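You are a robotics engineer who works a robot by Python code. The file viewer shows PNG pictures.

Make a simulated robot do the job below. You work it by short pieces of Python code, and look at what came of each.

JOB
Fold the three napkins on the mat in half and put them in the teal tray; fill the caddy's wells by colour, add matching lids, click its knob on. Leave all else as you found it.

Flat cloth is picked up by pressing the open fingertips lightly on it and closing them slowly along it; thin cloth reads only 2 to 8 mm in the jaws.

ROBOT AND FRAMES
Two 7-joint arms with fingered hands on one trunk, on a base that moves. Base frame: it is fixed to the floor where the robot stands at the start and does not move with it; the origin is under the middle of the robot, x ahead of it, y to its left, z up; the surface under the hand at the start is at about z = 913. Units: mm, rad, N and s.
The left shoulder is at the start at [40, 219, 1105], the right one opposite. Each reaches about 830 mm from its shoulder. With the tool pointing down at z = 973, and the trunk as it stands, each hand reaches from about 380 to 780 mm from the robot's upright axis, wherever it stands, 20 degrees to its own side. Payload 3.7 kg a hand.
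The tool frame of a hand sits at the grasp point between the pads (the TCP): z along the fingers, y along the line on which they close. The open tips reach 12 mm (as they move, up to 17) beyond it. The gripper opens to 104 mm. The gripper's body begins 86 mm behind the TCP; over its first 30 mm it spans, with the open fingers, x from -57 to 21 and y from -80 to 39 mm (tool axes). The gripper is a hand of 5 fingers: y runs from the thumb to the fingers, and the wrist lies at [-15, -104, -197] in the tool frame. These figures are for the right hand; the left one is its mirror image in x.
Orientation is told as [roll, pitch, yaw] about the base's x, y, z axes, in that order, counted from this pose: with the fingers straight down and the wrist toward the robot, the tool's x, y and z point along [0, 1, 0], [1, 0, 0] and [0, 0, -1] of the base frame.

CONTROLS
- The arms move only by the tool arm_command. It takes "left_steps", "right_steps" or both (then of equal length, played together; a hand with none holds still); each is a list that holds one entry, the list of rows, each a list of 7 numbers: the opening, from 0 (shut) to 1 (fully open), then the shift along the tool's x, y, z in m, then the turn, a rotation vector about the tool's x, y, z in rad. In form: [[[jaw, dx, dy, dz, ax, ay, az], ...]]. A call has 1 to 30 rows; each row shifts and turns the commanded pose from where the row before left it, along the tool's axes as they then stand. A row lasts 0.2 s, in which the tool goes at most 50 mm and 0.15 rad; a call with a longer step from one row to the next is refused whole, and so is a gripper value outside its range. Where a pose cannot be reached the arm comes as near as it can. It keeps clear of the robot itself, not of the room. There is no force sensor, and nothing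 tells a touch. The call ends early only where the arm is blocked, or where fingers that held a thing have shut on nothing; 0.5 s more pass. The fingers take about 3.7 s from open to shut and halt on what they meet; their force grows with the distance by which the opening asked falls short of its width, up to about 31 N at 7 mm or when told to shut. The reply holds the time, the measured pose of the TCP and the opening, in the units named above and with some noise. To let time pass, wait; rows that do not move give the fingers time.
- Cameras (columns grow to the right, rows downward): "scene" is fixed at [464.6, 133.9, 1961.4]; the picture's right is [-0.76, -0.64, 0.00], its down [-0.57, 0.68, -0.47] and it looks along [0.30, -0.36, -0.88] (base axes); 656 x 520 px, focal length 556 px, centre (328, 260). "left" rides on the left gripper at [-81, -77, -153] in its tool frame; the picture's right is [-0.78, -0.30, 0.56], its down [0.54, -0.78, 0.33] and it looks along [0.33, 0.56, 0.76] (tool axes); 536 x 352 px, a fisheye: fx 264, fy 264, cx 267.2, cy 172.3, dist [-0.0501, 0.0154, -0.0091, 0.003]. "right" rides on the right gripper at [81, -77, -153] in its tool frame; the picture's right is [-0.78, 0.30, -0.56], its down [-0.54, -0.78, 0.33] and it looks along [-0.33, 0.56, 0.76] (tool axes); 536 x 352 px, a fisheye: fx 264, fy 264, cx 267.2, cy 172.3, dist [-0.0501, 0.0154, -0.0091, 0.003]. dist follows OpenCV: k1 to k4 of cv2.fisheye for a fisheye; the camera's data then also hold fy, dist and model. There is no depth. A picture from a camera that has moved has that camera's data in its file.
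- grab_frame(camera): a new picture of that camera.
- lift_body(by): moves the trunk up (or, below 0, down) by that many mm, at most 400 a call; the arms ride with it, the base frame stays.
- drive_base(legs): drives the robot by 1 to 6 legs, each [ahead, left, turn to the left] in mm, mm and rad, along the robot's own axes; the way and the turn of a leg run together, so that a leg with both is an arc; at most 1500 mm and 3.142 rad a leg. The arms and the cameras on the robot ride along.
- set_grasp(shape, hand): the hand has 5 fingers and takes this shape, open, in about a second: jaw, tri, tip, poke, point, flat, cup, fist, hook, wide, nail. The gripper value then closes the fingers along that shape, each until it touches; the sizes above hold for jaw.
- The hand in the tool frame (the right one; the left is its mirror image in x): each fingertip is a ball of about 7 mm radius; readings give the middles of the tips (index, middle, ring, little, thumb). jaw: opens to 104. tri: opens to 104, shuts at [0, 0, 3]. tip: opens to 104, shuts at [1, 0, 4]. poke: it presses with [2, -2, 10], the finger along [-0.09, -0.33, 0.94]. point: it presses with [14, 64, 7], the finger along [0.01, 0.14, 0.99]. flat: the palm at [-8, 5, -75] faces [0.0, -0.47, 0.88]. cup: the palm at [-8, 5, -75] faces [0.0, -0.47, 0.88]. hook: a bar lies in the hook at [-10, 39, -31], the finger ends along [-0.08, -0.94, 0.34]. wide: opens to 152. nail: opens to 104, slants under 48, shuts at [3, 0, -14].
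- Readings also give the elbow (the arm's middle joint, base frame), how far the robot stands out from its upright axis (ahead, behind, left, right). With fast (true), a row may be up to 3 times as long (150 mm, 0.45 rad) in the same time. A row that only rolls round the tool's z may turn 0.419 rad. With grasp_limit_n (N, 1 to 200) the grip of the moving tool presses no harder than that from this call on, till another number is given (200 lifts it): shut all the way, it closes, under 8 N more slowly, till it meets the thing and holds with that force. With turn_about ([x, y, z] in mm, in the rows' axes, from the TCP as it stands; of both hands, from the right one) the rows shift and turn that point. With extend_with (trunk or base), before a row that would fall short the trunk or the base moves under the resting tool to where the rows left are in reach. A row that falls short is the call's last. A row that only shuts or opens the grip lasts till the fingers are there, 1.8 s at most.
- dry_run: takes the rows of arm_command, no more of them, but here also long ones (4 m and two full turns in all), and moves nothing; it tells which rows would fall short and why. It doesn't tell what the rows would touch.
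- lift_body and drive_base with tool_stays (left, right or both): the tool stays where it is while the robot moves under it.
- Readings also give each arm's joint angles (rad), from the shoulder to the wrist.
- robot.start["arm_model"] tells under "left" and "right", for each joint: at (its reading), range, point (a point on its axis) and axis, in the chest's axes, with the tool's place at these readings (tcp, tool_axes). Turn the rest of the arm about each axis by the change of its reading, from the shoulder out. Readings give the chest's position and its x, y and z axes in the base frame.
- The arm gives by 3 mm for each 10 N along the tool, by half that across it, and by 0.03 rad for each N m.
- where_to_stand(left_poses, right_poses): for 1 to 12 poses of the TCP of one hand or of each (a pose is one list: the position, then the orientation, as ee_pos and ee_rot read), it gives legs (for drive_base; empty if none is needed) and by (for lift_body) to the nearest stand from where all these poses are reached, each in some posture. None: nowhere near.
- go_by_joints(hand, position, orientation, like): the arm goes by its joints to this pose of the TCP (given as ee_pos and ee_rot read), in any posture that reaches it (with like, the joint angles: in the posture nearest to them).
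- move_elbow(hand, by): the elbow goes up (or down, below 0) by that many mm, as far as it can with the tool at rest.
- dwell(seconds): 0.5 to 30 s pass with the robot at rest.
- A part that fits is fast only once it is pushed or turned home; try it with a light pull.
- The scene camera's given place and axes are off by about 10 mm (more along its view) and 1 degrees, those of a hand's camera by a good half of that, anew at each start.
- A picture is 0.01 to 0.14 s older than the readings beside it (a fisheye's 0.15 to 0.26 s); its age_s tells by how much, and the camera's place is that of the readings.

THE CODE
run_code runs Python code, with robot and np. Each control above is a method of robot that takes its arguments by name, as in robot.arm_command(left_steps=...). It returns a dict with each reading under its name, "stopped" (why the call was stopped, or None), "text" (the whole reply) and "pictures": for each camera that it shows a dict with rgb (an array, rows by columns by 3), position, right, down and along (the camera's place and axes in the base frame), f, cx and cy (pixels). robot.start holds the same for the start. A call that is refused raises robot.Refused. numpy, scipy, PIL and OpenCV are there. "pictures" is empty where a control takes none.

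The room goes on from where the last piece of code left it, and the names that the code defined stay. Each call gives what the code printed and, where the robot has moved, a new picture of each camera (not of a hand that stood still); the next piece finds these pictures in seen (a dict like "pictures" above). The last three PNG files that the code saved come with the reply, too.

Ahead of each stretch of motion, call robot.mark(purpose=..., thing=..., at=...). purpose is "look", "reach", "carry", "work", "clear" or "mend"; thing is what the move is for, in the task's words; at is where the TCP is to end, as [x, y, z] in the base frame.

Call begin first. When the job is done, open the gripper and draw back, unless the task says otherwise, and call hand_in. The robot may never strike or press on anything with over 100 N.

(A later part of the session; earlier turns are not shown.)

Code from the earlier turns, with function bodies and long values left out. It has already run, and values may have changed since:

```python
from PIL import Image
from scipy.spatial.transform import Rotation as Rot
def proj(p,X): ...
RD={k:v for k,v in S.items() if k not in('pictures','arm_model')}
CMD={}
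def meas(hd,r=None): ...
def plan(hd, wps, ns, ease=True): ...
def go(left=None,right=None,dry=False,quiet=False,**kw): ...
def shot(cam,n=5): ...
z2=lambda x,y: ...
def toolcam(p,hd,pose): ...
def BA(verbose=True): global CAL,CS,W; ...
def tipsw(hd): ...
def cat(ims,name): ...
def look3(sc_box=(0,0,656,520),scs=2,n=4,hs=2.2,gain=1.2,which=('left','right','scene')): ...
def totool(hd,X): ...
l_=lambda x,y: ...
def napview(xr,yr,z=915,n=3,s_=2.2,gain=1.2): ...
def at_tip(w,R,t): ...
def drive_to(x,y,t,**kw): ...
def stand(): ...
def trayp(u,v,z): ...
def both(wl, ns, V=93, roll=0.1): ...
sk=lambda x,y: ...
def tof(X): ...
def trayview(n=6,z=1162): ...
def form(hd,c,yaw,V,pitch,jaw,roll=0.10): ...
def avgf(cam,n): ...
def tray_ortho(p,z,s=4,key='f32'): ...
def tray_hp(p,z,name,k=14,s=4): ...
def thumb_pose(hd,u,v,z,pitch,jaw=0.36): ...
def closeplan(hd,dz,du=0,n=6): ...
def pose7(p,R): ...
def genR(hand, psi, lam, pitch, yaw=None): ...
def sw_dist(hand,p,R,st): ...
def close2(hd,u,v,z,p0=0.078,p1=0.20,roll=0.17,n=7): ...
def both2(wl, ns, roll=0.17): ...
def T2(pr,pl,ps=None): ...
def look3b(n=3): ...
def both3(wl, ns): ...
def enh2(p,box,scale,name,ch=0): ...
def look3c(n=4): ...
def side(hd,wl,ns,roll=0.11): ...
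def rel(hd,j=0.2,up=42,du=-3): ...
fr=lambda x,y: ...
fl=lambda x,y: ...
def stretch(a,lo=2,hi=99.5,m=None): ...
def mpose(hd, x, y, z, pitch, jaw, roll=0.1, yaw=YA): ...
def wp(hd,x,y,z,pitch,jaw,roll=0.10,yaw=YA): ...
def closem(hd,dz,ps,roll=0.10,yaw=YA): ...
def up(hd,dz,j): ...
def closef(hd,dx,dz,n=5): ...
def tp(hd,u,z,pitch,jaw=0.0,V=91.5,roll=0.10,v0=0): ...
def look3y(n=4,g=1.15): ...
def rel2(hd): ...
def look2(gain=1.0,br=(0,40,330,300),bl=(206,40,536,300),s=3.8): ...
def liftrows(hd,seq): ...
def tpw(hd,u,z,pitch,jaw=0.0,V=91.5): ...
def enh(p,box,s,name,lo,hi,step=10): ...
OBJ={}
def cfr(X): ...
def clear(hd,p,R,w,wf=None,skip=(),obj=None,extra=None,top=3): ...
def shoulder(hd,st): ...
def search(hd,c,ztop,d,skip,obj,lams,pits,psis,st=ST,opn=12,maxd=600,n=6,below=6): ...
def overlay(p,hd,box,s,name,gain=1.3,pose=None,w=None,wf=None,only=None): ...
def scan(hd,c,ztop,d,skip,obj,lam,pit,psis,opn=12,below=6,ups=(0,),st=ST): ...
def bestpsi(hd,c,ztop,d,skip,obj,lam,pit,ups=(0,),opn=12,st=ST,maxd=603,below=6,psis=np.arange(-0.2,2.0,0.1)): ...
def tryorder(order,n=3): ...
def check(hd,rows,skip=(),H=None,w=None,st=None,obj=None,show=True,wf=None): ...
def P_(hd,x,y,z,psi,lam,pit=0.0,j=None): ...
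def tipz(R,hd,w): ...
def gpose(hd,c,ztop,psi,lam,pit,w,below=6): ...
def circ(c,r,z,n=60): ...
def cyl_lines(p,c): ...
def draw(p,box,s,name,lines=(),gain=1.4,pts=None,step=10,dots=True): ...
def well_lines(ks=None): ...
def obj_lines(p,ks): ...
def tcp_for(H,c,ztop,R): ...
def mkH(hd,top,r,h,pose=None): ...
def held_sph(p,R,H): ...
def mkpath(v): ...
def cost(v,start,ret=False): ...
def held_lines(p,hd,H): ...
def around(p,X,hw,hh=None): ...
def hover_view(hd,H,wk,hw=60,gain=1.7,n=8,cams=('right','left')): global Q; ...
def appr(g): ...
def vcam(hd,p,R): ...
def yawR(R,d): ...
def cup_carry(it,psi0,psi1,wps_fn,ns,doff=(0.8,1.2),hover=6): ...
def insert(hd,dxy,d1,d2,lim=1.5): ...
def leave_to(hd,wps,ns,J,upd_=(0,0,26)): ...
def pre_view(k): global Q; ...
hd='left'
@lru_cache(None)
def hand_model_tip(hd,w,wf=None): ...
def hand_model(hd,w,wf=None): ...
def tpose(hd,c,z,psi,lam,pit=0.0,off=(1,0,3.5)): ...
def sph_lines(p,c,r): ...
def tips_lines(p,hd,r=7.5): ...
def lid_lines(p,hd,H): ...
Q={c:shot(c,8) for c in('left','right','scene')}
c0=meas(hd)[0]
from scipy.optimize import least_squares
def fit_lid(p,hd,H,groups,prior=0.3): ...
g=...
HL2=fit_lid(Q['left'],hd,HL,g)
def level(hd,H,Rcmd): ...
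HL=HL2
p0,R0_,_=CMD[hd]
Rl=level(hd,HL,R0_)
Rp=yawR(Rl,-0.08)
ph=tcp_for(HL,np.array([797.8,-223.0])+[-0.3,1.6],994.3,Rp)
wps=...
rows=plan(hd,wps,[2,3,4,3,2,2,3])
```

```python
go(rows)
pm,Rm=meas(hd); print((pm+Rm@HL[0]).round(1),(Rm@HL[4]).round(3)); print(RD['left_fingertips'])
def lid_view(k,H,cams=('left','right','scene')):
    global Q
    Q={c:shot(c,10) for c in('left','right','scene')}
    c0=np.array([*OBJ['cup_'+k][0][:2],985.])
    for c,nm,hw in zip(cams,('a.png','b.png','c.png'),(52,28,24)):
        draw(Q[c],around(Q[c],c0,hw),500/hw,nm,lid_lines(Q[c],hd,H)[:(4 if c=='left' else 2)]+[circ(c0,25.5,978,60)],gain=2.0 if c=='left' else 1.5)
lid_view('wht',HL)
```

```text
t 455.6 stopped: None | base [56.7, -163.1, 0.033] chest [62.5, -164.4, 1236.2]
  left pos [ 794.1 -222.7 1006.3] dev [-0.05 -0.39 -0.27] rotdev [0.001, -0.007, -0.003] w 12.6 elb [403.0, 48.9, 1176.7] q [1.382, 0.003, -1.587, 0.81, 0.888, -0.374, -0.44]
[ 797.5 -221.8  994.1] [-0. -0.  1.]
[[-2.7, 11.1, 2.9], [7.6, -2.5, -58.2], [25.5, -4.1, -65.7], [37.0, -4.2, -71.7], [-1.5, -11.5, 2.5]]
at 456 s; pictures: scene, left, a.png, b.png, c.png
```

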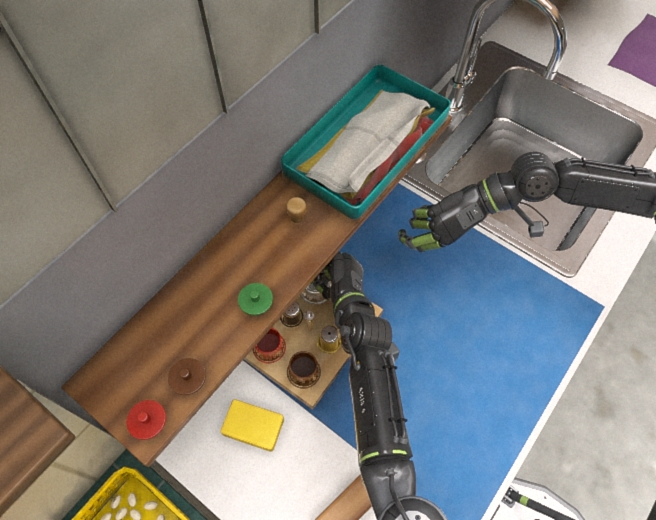

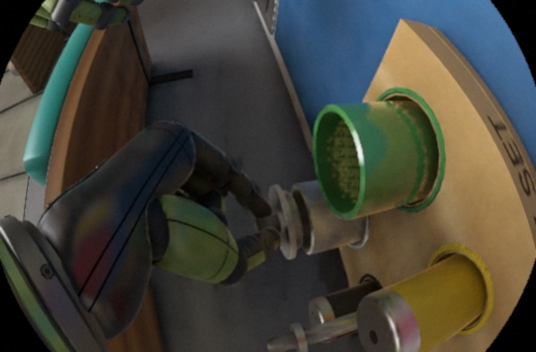

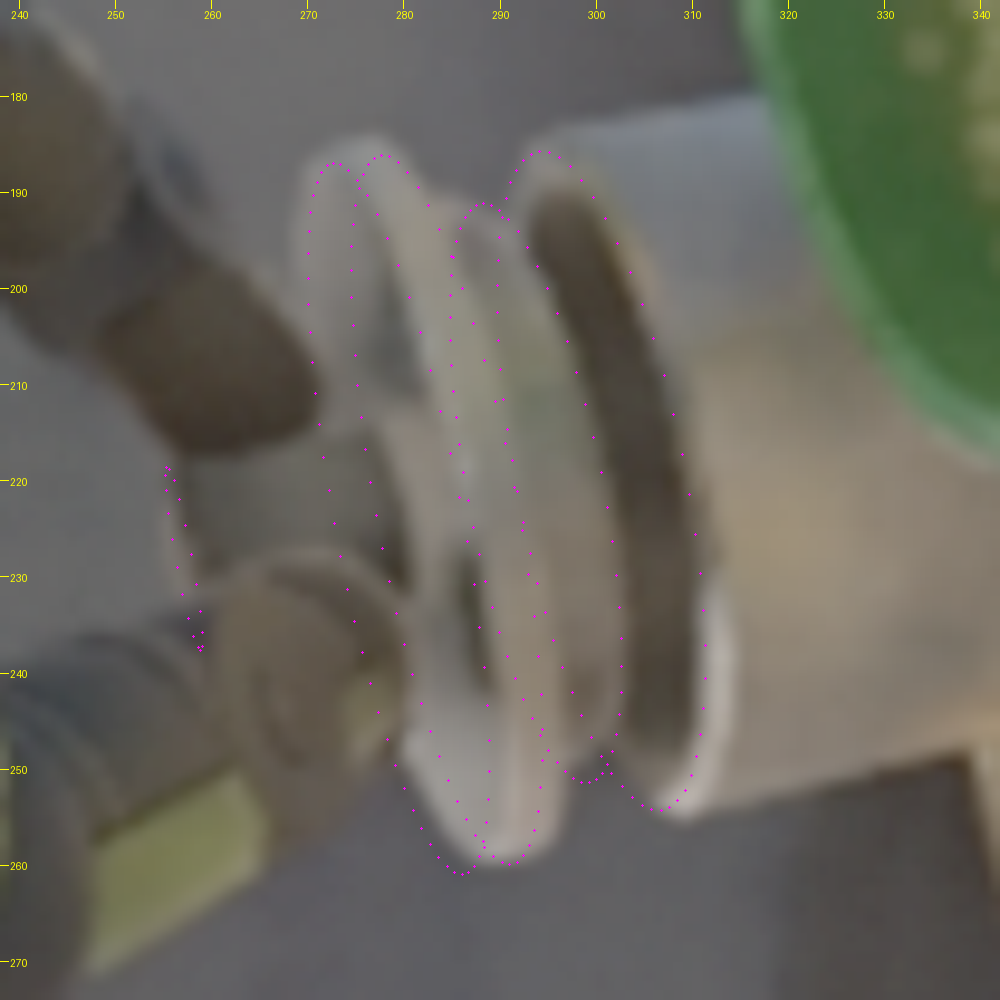

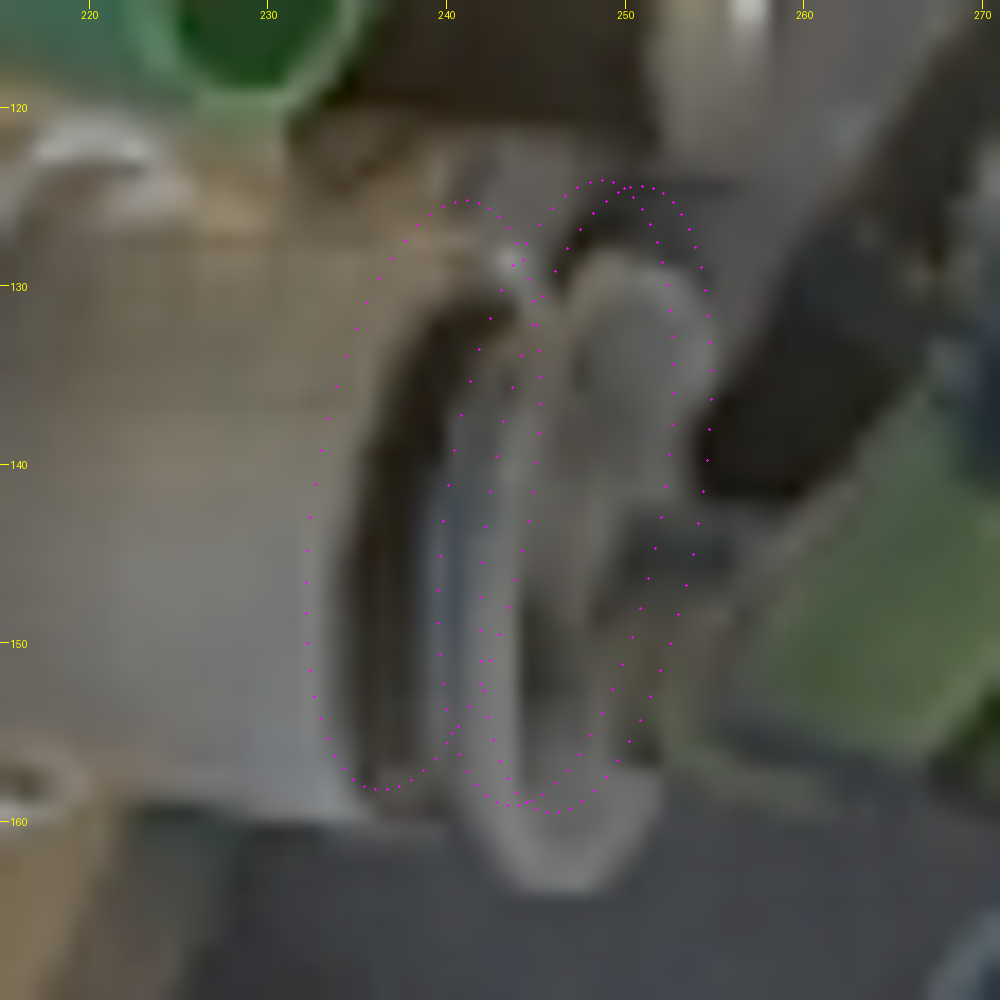

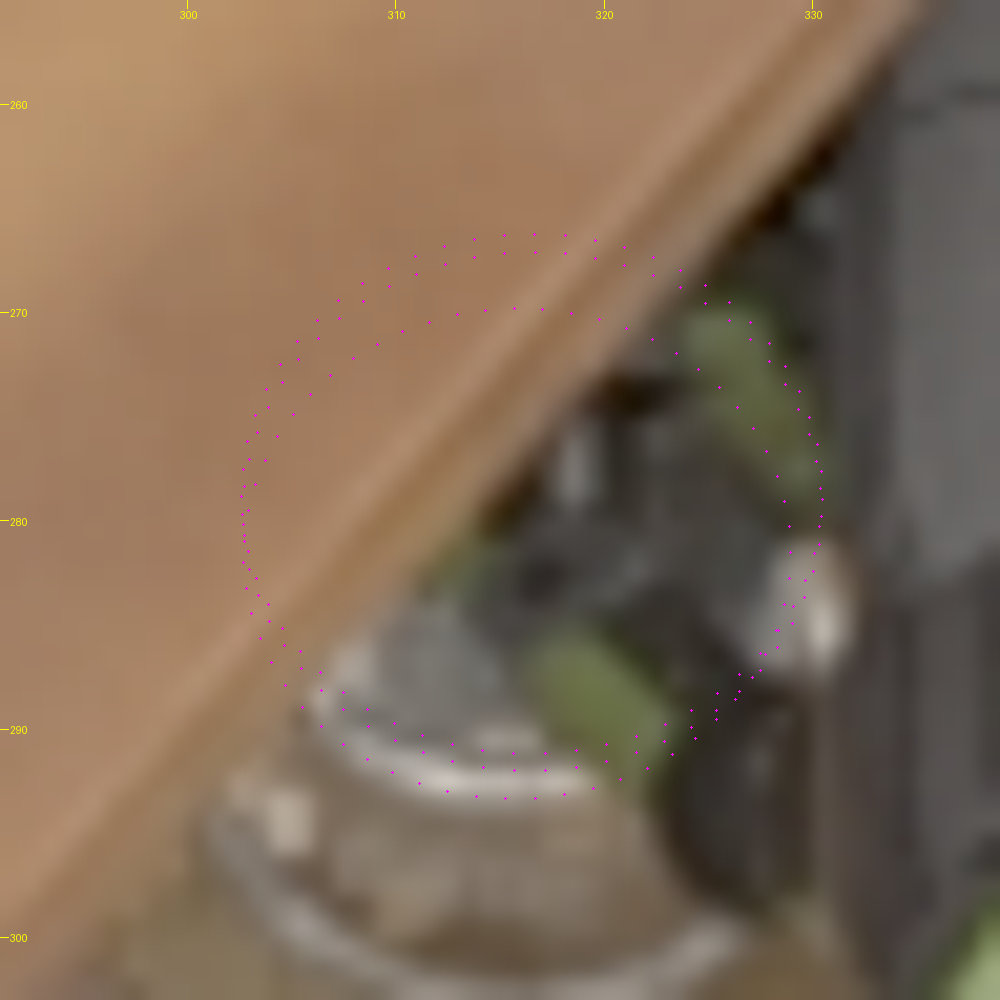

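```python
draw(Q['left'],(255,175,325,268),11,'a.png',[],gain=2.6,step=5)
im=Q['left']['rgb'].astype(float) if 'rgb' in Q['left'] else None
print(Q['left'].keys())
```

```text
dict_keys(['position', 'right', 'down', 'along', 'f', 'cx', 'cy', 'fy', 'dist', 'model', 'age_s', 'rgb', 'cam', 'rd', 'raw', 'tcp'])
at 456 s; pictures: a.png
```

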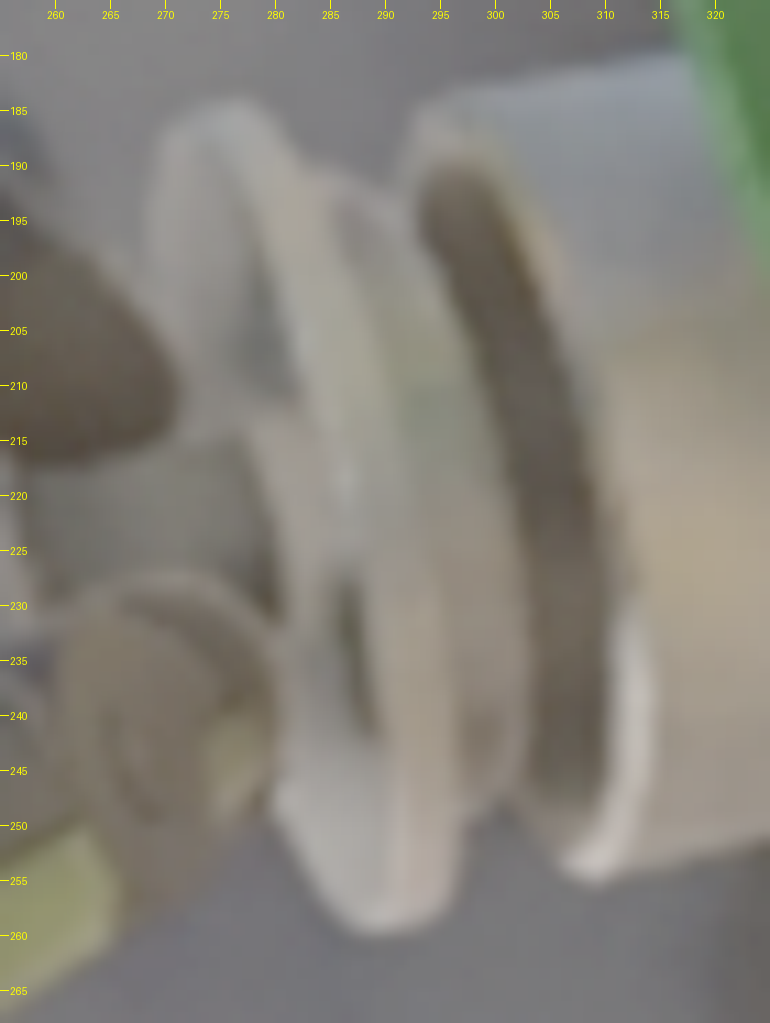

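```python
g=[((0,26.7),[(272.3,185),(288.5,260),(268.3,194),(268.7,200),(280,250),(282.7,255),(277.5,196),(282.5,210),(288,231),(290,243),(291,252)]),((-3.6,26.7),[(277,184),(282,190),(297,249),(296,256)])]
HL3=fit_lid(Q['left'],hd,HL,g)
pm,Rm=meas(hd); print((pm+Rm@HL3[0]).round(1))
Hc=(Rm.T@(np.array([798,-223,977.])-pm),25.5,55,None,Rm.T@np.array([0,0,1.]))
g=[((0,25.7),[(295,183.7),(291.3,190),(308.5,255.5),(305,252.5),(314.3,240),(313.7,247),(311.5,253),(312.7,228),(306,198)])]
Hc=fit_lid(Q['left'],hd,Hc,g); print((pm+Rm@Hc[0]).round(1))
```

```text
shift [-1.1 -0.7  0. ] axis [-0.01  0.05  1.  ] res [-1.1 -0.6 -0.1  0.1 -0.7 -0.5  0.8  0.9  0.5  0.3 -0.4 -0.9 -0.5 -1.  -0.9 -0.8]
[ 796.5 -222.4  994.1]
shift [-0.3  1.2  0.4] axis [-0.01  0.01  1.  ] res [-1.1 -0.1 -1.   0.  -0.3 -0.3 -0.2  0.7 -0.2 -0.5]
[ 797.7 -221.8  977.4]
at 456 s; pictures: none, as the robot has not moved
```

```python
HL=HL3
p0,R0_,_=CMD[hd]; top=p0+R0_@HL[0]
Rn=Rot.from_rotvec([0.035,0.003,0]).as_matrix()@R0_
p1=top+[-0.5,0.8,0]-Rn@HL[0]
go(plan(hd,[(p1+[0,0,-3],Rn,0),(p1+[0,0,-13],Rn,0)],[2,4]))
pm,Rm=meas(hd); print((pm+Rm@HL[0]).round(1),(Rm@HL[4]).round(3)); print(RD['left_fingertips'])
lid_view('wht',HL,cams=('left','right'))
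```

```text
t 457.0 stopped: None | base [56.7, -163.1, 0.033] chest [62.5, -164.6, 1236.2]
  left pos [ 794.3 -222.6  993.6] dev [ 0.62 -0.66  0.04] rotdev [-0.004, -0.005, -0.003] w 13.3 elb [401.9, 42.0, 1173.1] q [1.372, -0.019, -1.602, 0.77, 0.909, -0.37, -0.475]
[ 796.6 -222.   981.4] [-0.    0.02  1.  ]
[[-2.7, 11.1, 2.9], [7.6, -2.5, -58.2], [25.5, -4.1, -65.7], [37.0, -4.2, -71.7], [-2.0, -9.5, 1.1]]
at 457 s; pictures: scene, left, a.png, b.png
```

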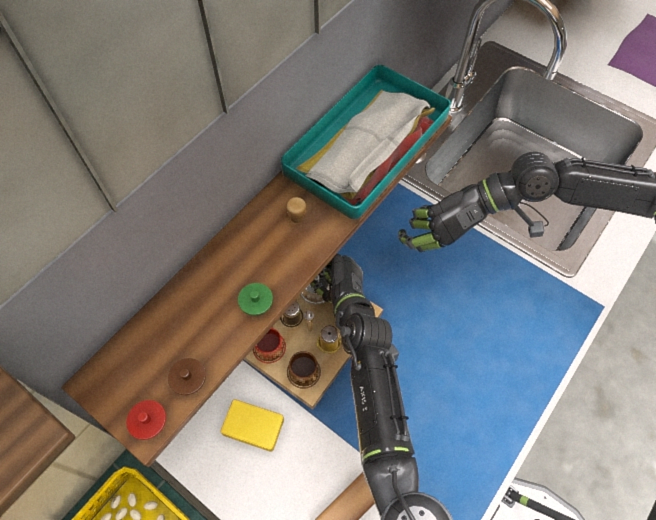

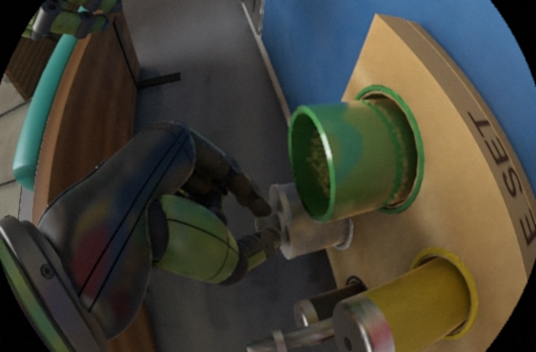

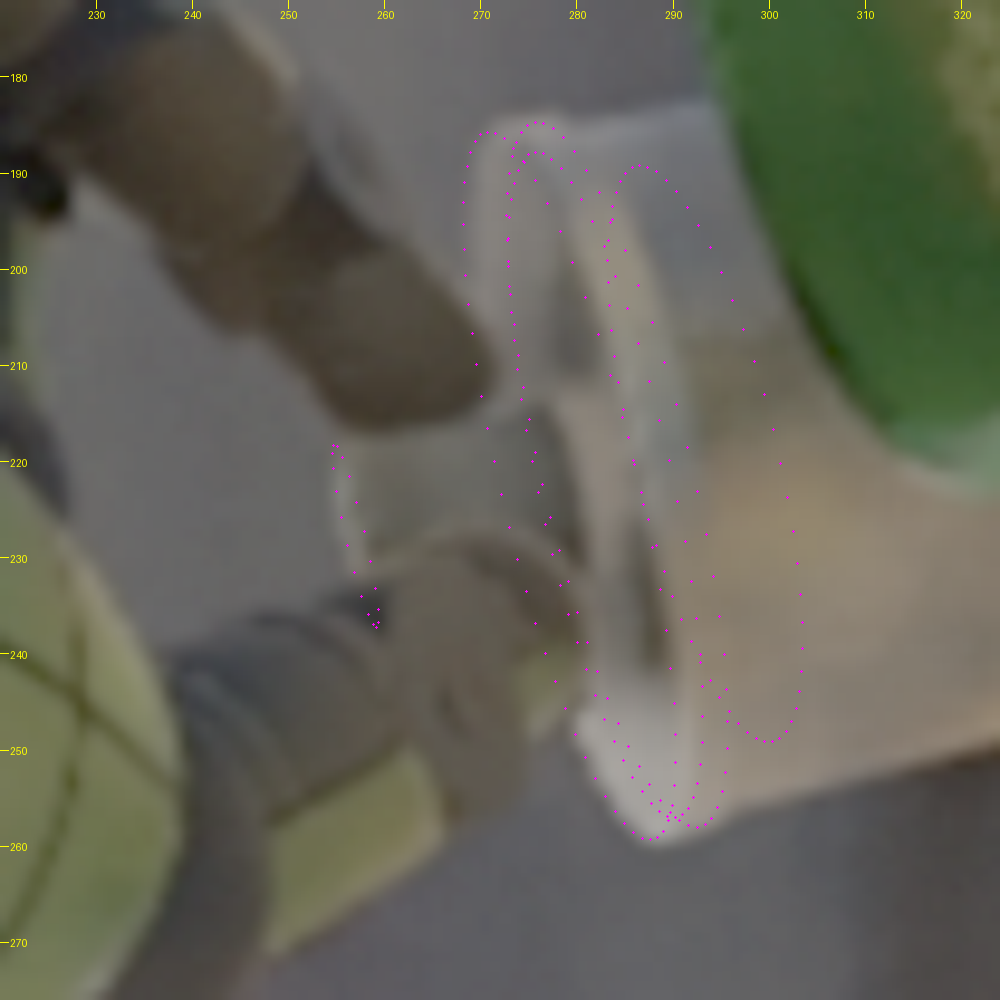

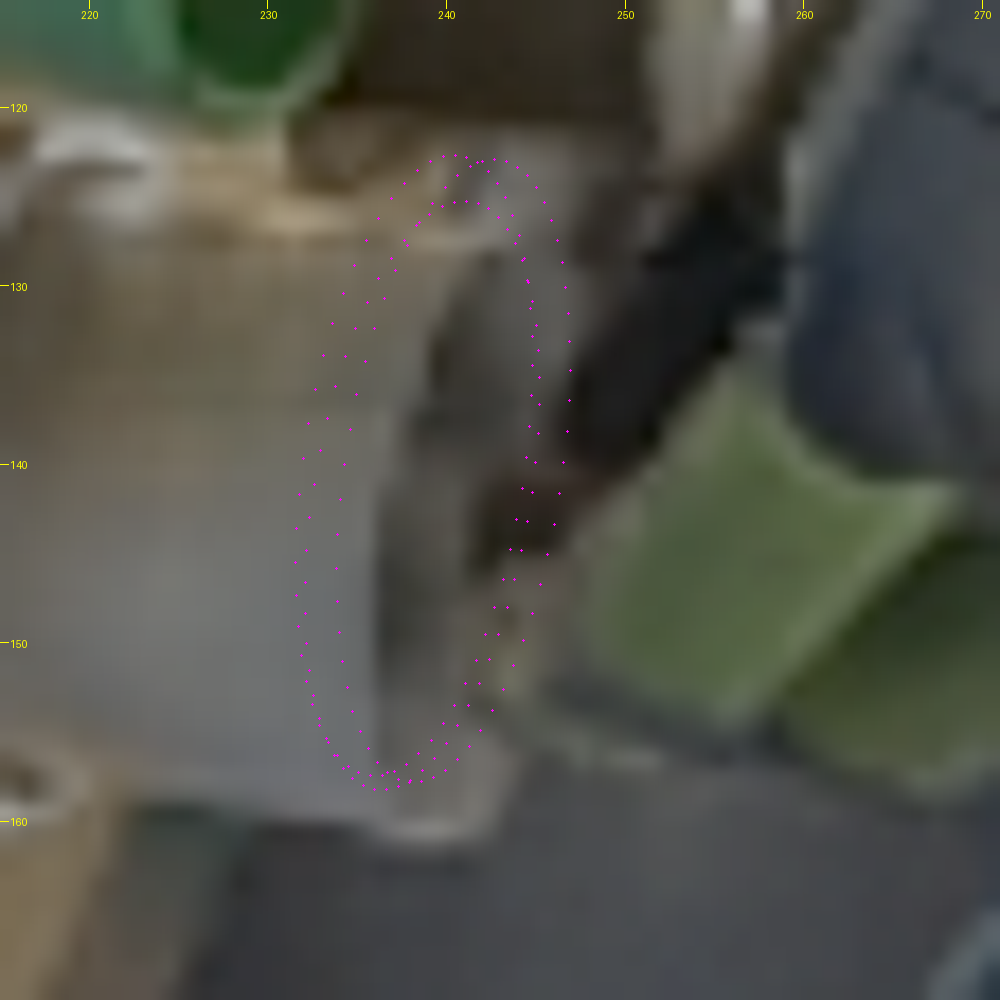

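```python
p1,Rn,_=CMD[hd]
robot.mark(purpose='work',thing='white lid',at=(p1-[0,0,5.5]).tolist())
go(plan(hd,[(p1+[0,0,-5.5],Rn,0),(p1+[0,0,-5.5],Rn,0)],[3,1]))
print(RD['left_fingertips'])
lid_view('wht',HL,cams=('left','right'))
```

```text
t 458.3 stopped: None | base [56.7, -163.1, 0.033] chest [60.9, -164.3, 1233.9]
  left pos [ 793.8 -222.5  991.7] dev [ 0.12 -0.56  3.64] rotdev [-0.003, -0.008, 0.005] w 13.4 elb [402.8, 39.0, 1175.0] q [1.389, -0.028, -1.649, 0.761, 0.906, -0.356, -0.422]
[[-2.7, 11.1, 2.9], [8.2, -3.0, -59.7], [25.5, -4.1, -65.7], [37.0, -4.2, -71.7], [0.6, -10.0, 1.2]]
at 458 s; pictures: scene, a.png, b.png
```

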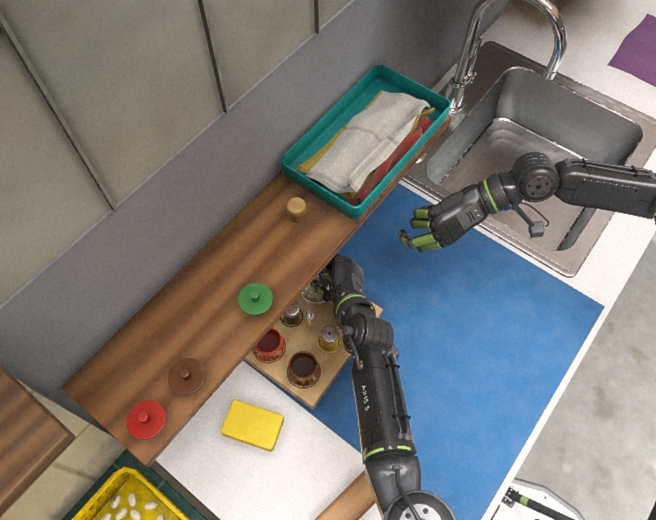

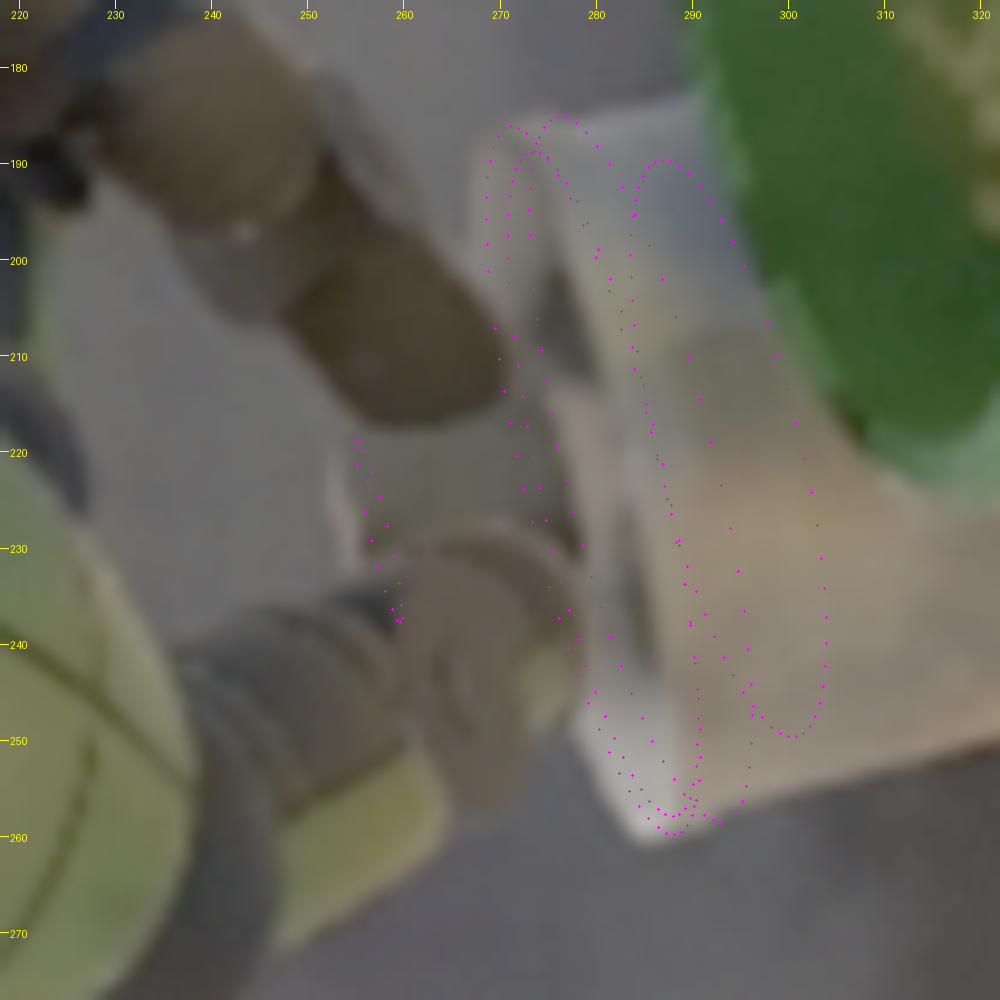

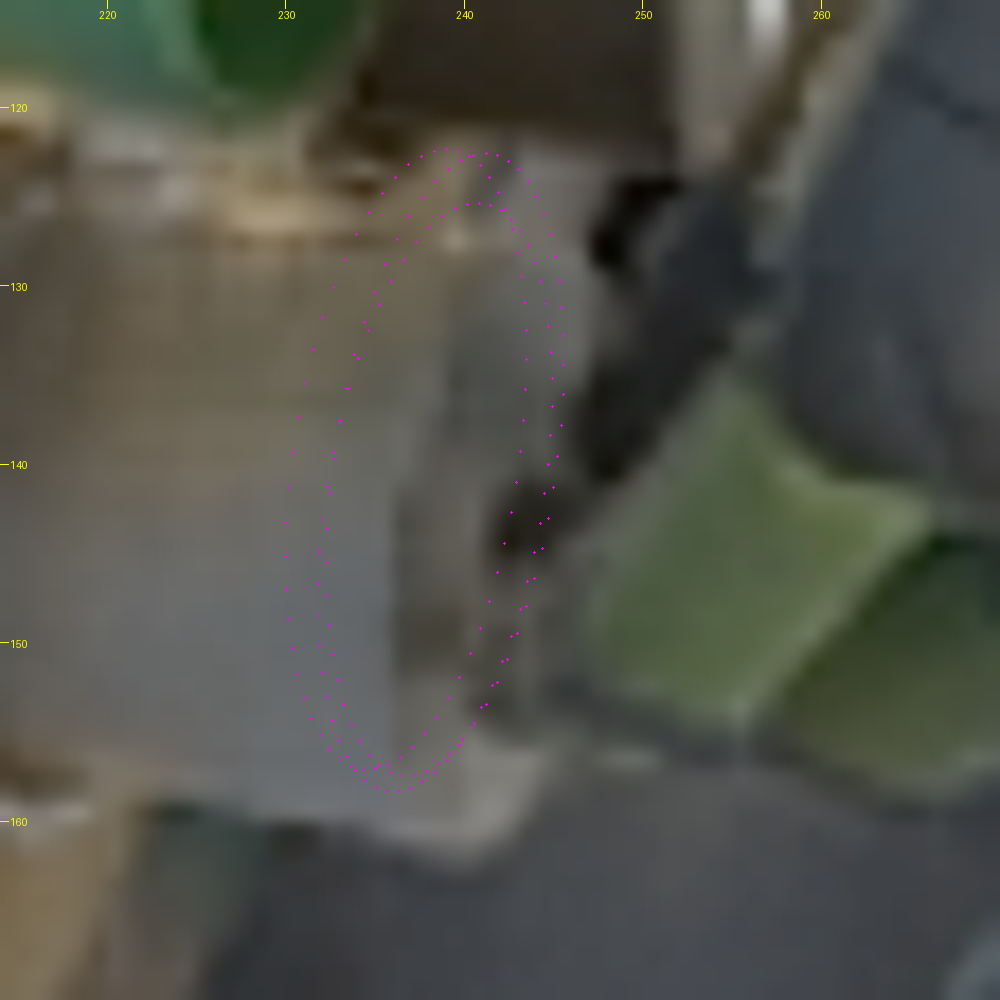

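```python
Qpress=Q
go(plan(hd,[(p1+[0,0,4.0],Rn,0)],[3]))
lid_view('wht',HL,cams=('left','right'))
```

```text
t 459.1 stopped: None | base [56.8, -163.1, 0.033] chest [62.5, -164.3, 1233.8]
  left pos [ 794.2 -222.6  996.4] dev [ 0.52 -0.66 -1.16] rotdev [0.001, -0.003, 0.006] w 13.6 elb [403.0, 41.0, 1179.1] q [1.4, -0.021, -1.648, 0.777, 0.918, -0.375, -0.428]
at 459 s; pictures: scene, left, a.png, b.png
```

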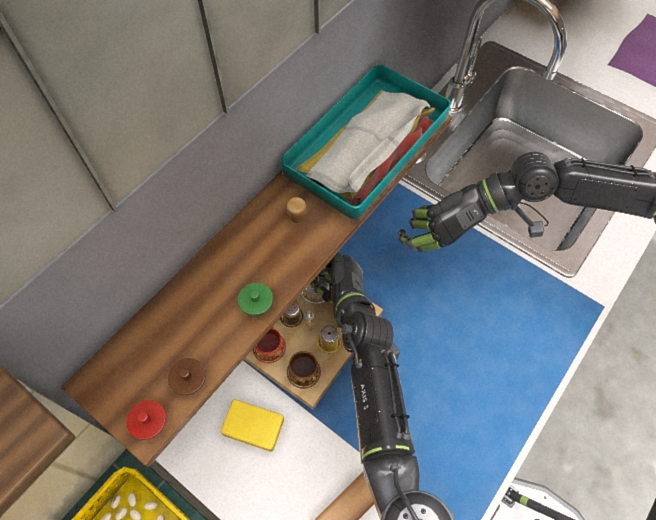

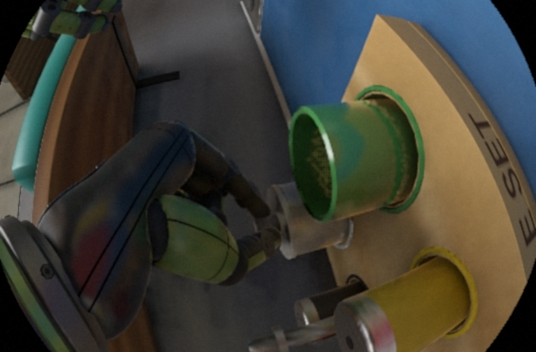

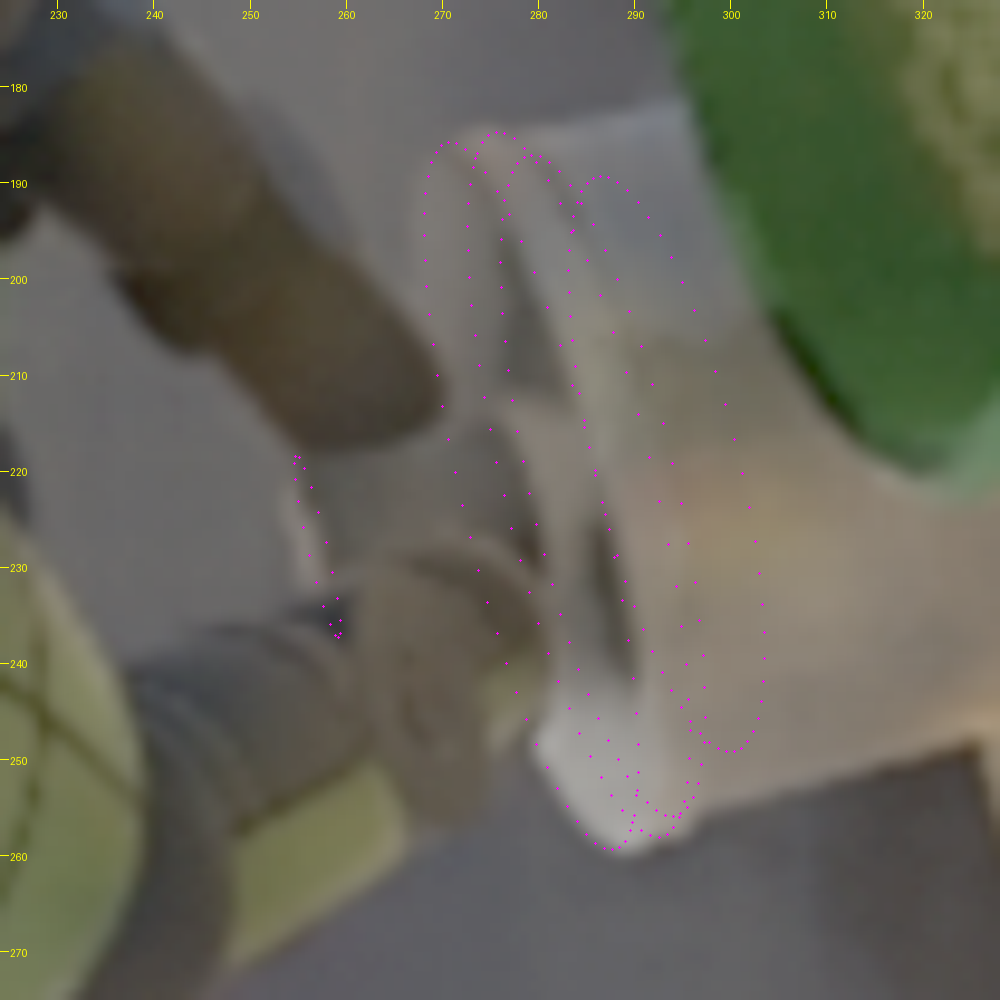

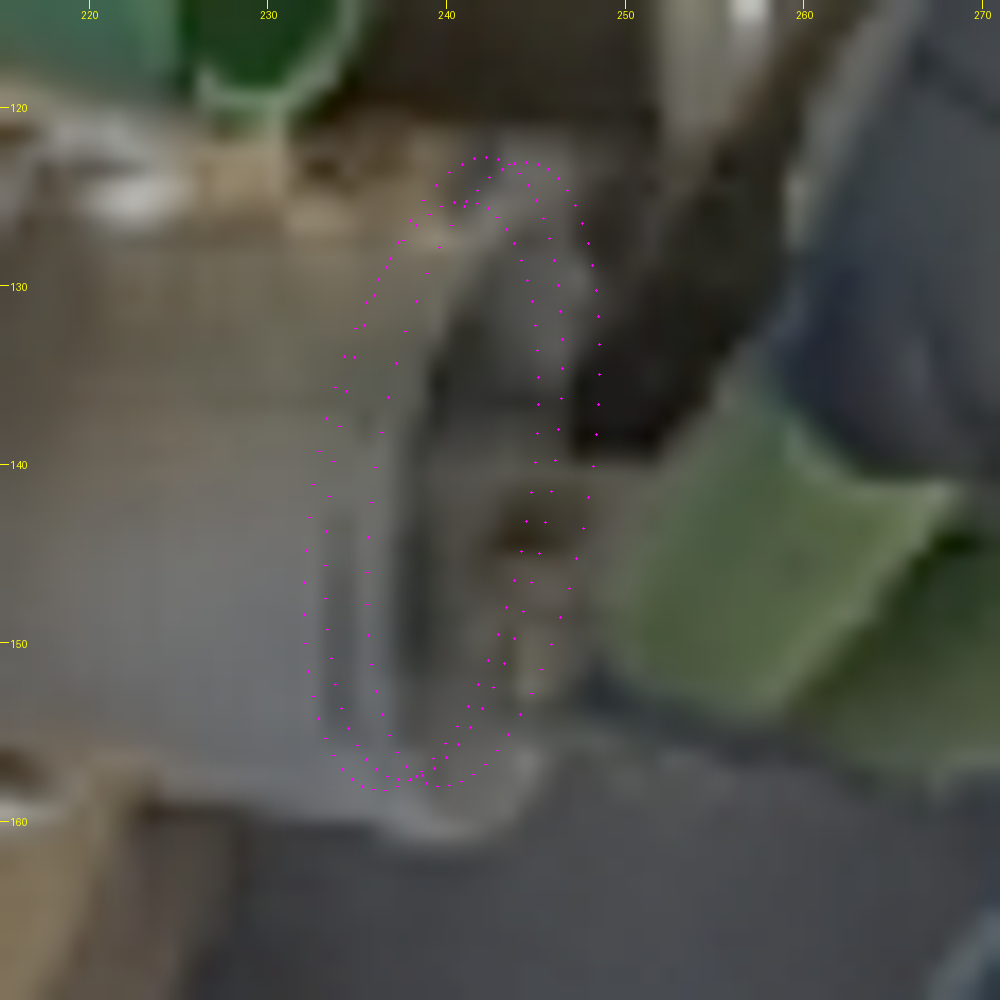

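```python
def side(ps,box,s,name,lo,hi):
    ims=[]
    for p in ps:
        enh(p,box,s,'tmp_.png',lo,hi,step=10); ims.append(Image.open('tmp_.png').convert('RGB').copy())
    w=sum(i.width for i in ims); o=Image.new('RGB',(w,ims[0].height)); x=0
    for i in ims: o.paste(i,(x,0)); x+=i.width
    o.save(name)
a=np.asarray(Q['left']['rgb'],float).mean(2)[180:265,265:320]; print(np.percentile(a,[5,50,95]))
b=np.asarray(Q['right']['rgb'],float).mean(2)[120:165,215:255]; print(np.percentile(b,[5,50,95]))
side([Qpress['left'],Q['left']],(262,175,322,268),9,'a.png',35,85)
side([Qpress['right'],Q['right']],(208,115,256,168),12,'b.png',35,90)
```

```text
[16.   45.67 72.33]
[16.   51.33 77.  ]
at 459 s; pictures: a.png, tmp_.png, b.png
```

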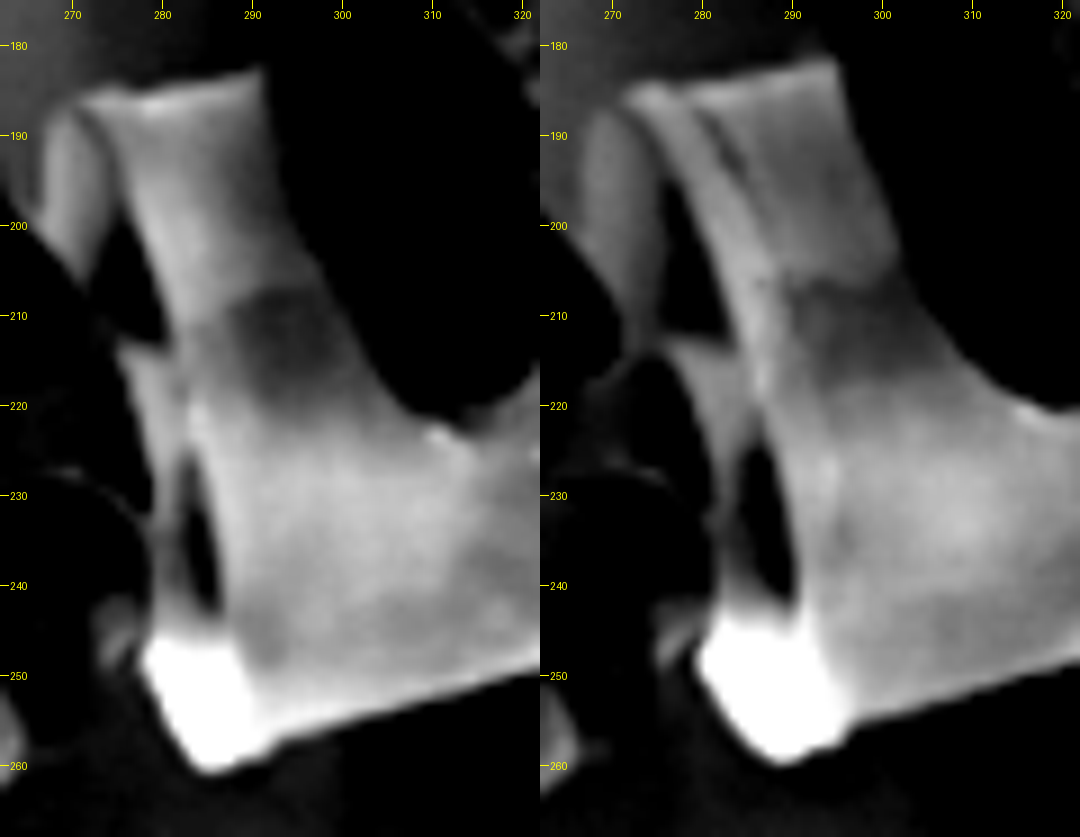

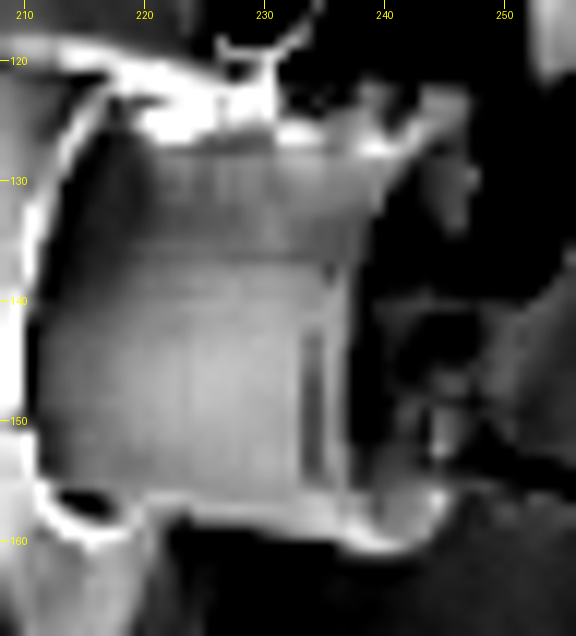

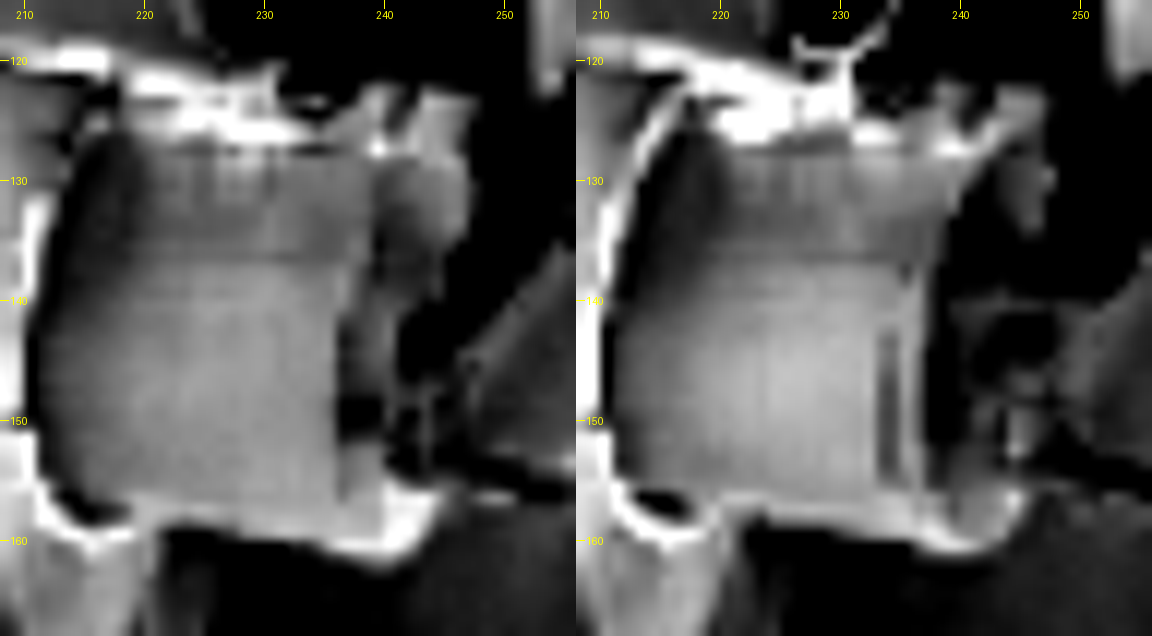

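```python
go(plan(hd,[(p1+[0,0,10.0],Rn,0)],[2]),grasp_limit_n=30)
print(RD['left_fingertips'])
lid_view('wht',HL,cams=('left','right'))
```

```text
t 459.8 stopped: None | base [56.7, -163.1, 0.033] chest [62.6, -164.4, 1233.8]
  left pos [ 793.8 -222.  1002.7] dev [ 0.12 -0.06 -0.86] rotdev [0.001, -0.003, 0.004] w 10.6 elb [404.2, 44.2, 1182.1] q [1.41, -0.012, -1.642, 0.794, 0.918, -0.387, -0.424]
[[-0.9, 9.8, 2.8], [8.2, -3.0, -59.7], [25.5, -4.1, -65.7], [37.0, -4.2, -71.7], [-3.4, -10.0, 1.7]]
at 460 s; pictures: scene, left, a.png, b.png
```

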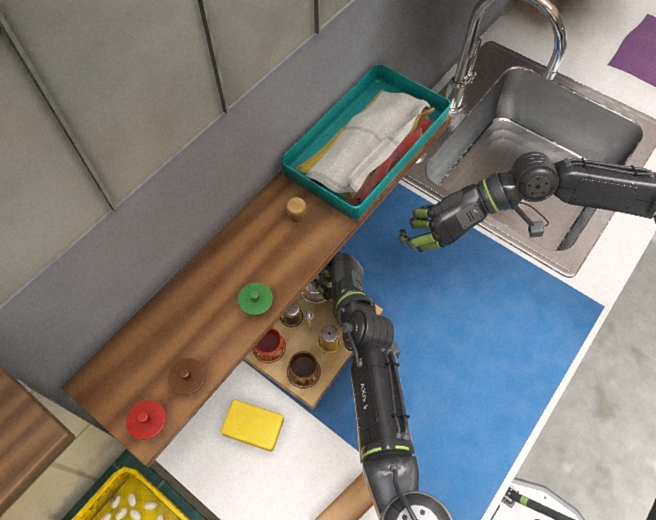

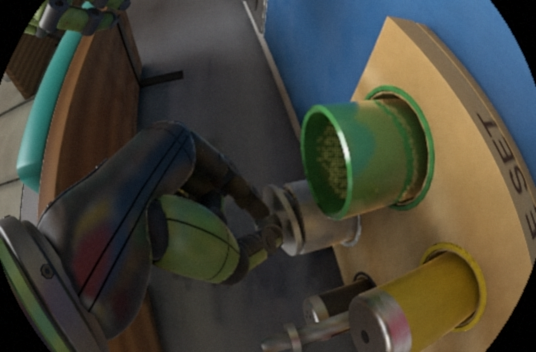

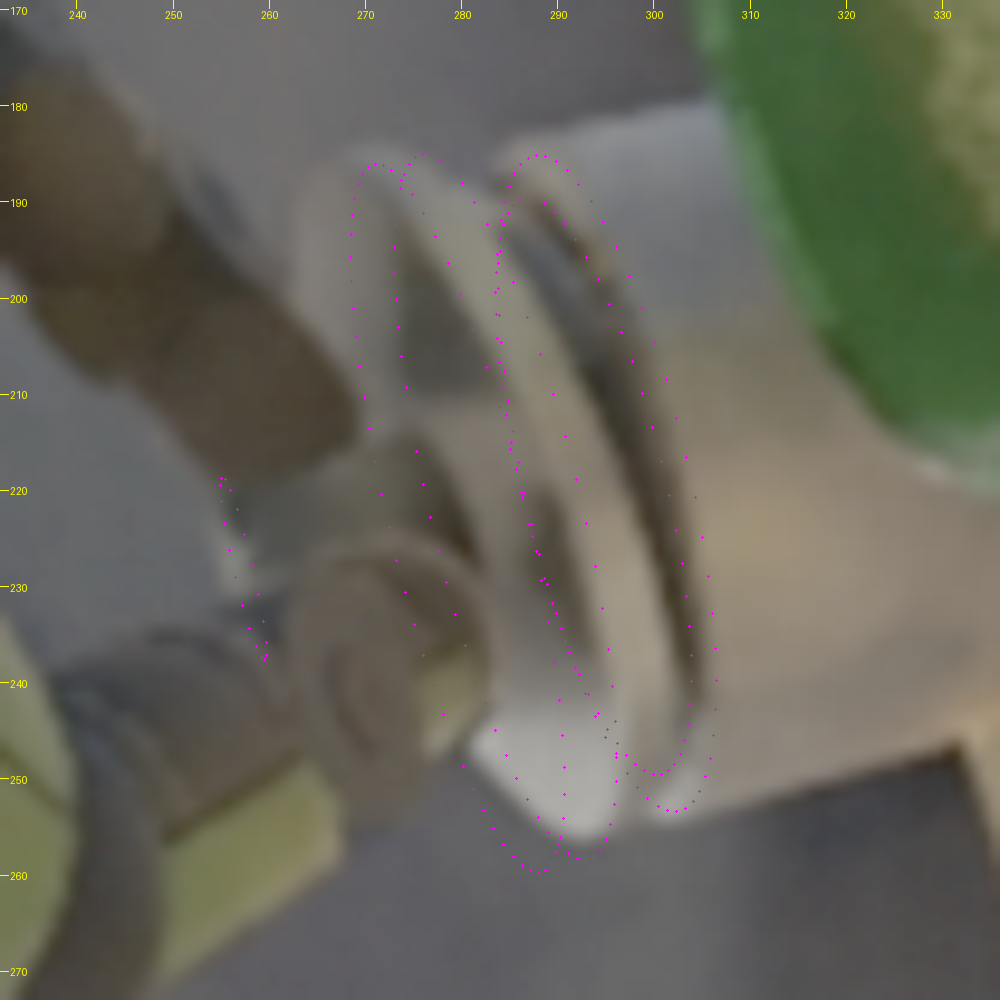

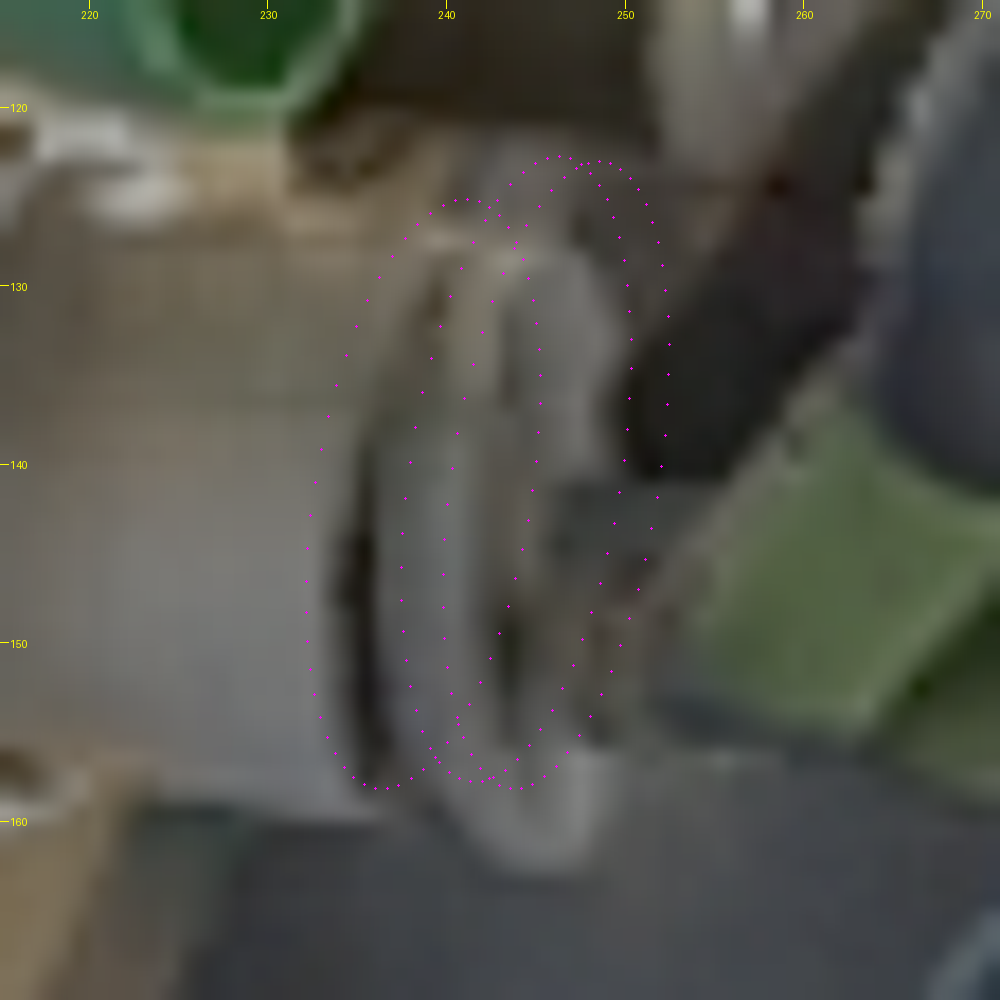

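```python
p0,R0_,_=CMD[hd]; top=p0+R0_@HL[0]
Rn2=Rot.from_rotvec([0.05,0.02,0]).as_matrix()@R0_
p2=top+[-0.3,0.6,-10.5]-Rn2@HL[0]
go(plan(hd,[(p2+[0,0,7],Rn2,0),(p2,Rn2,0)],[2,3]),grasp_limit_n=20)
print(RD['left_fingertips'])
lid_view('wht',HL,cams=('left','right'))
side([Qpress['left'],Q['left']],(262,175,322,268),9,'c.png',35,85)
```

```text
t 461.3 stopped: None | base [56.7, -163.1, 0.033] chest [62.3, -164.3, 1233.8]
  left pos [ 793.2 -222.8  992.3] dev [-0.43 -0.85 -0.75] rotdev [-0.002, -0.004, 0.004] w 10.6 elb [402.9, 33.1, 1181.9] q [1.41, -0.049, -1.665, 0.738, 0.988, -0.408, -0.503]
[[-0.9, 9.8, 2.8], [7.4, -2.6, -59.0], [24.4, -3.9, -65.8], [37.0, -4.2, -71.7], [-1.9, -12.0, 2.2]]
at 461 s; pictures: scene, left, b.png, tmp_.png, c.png
```

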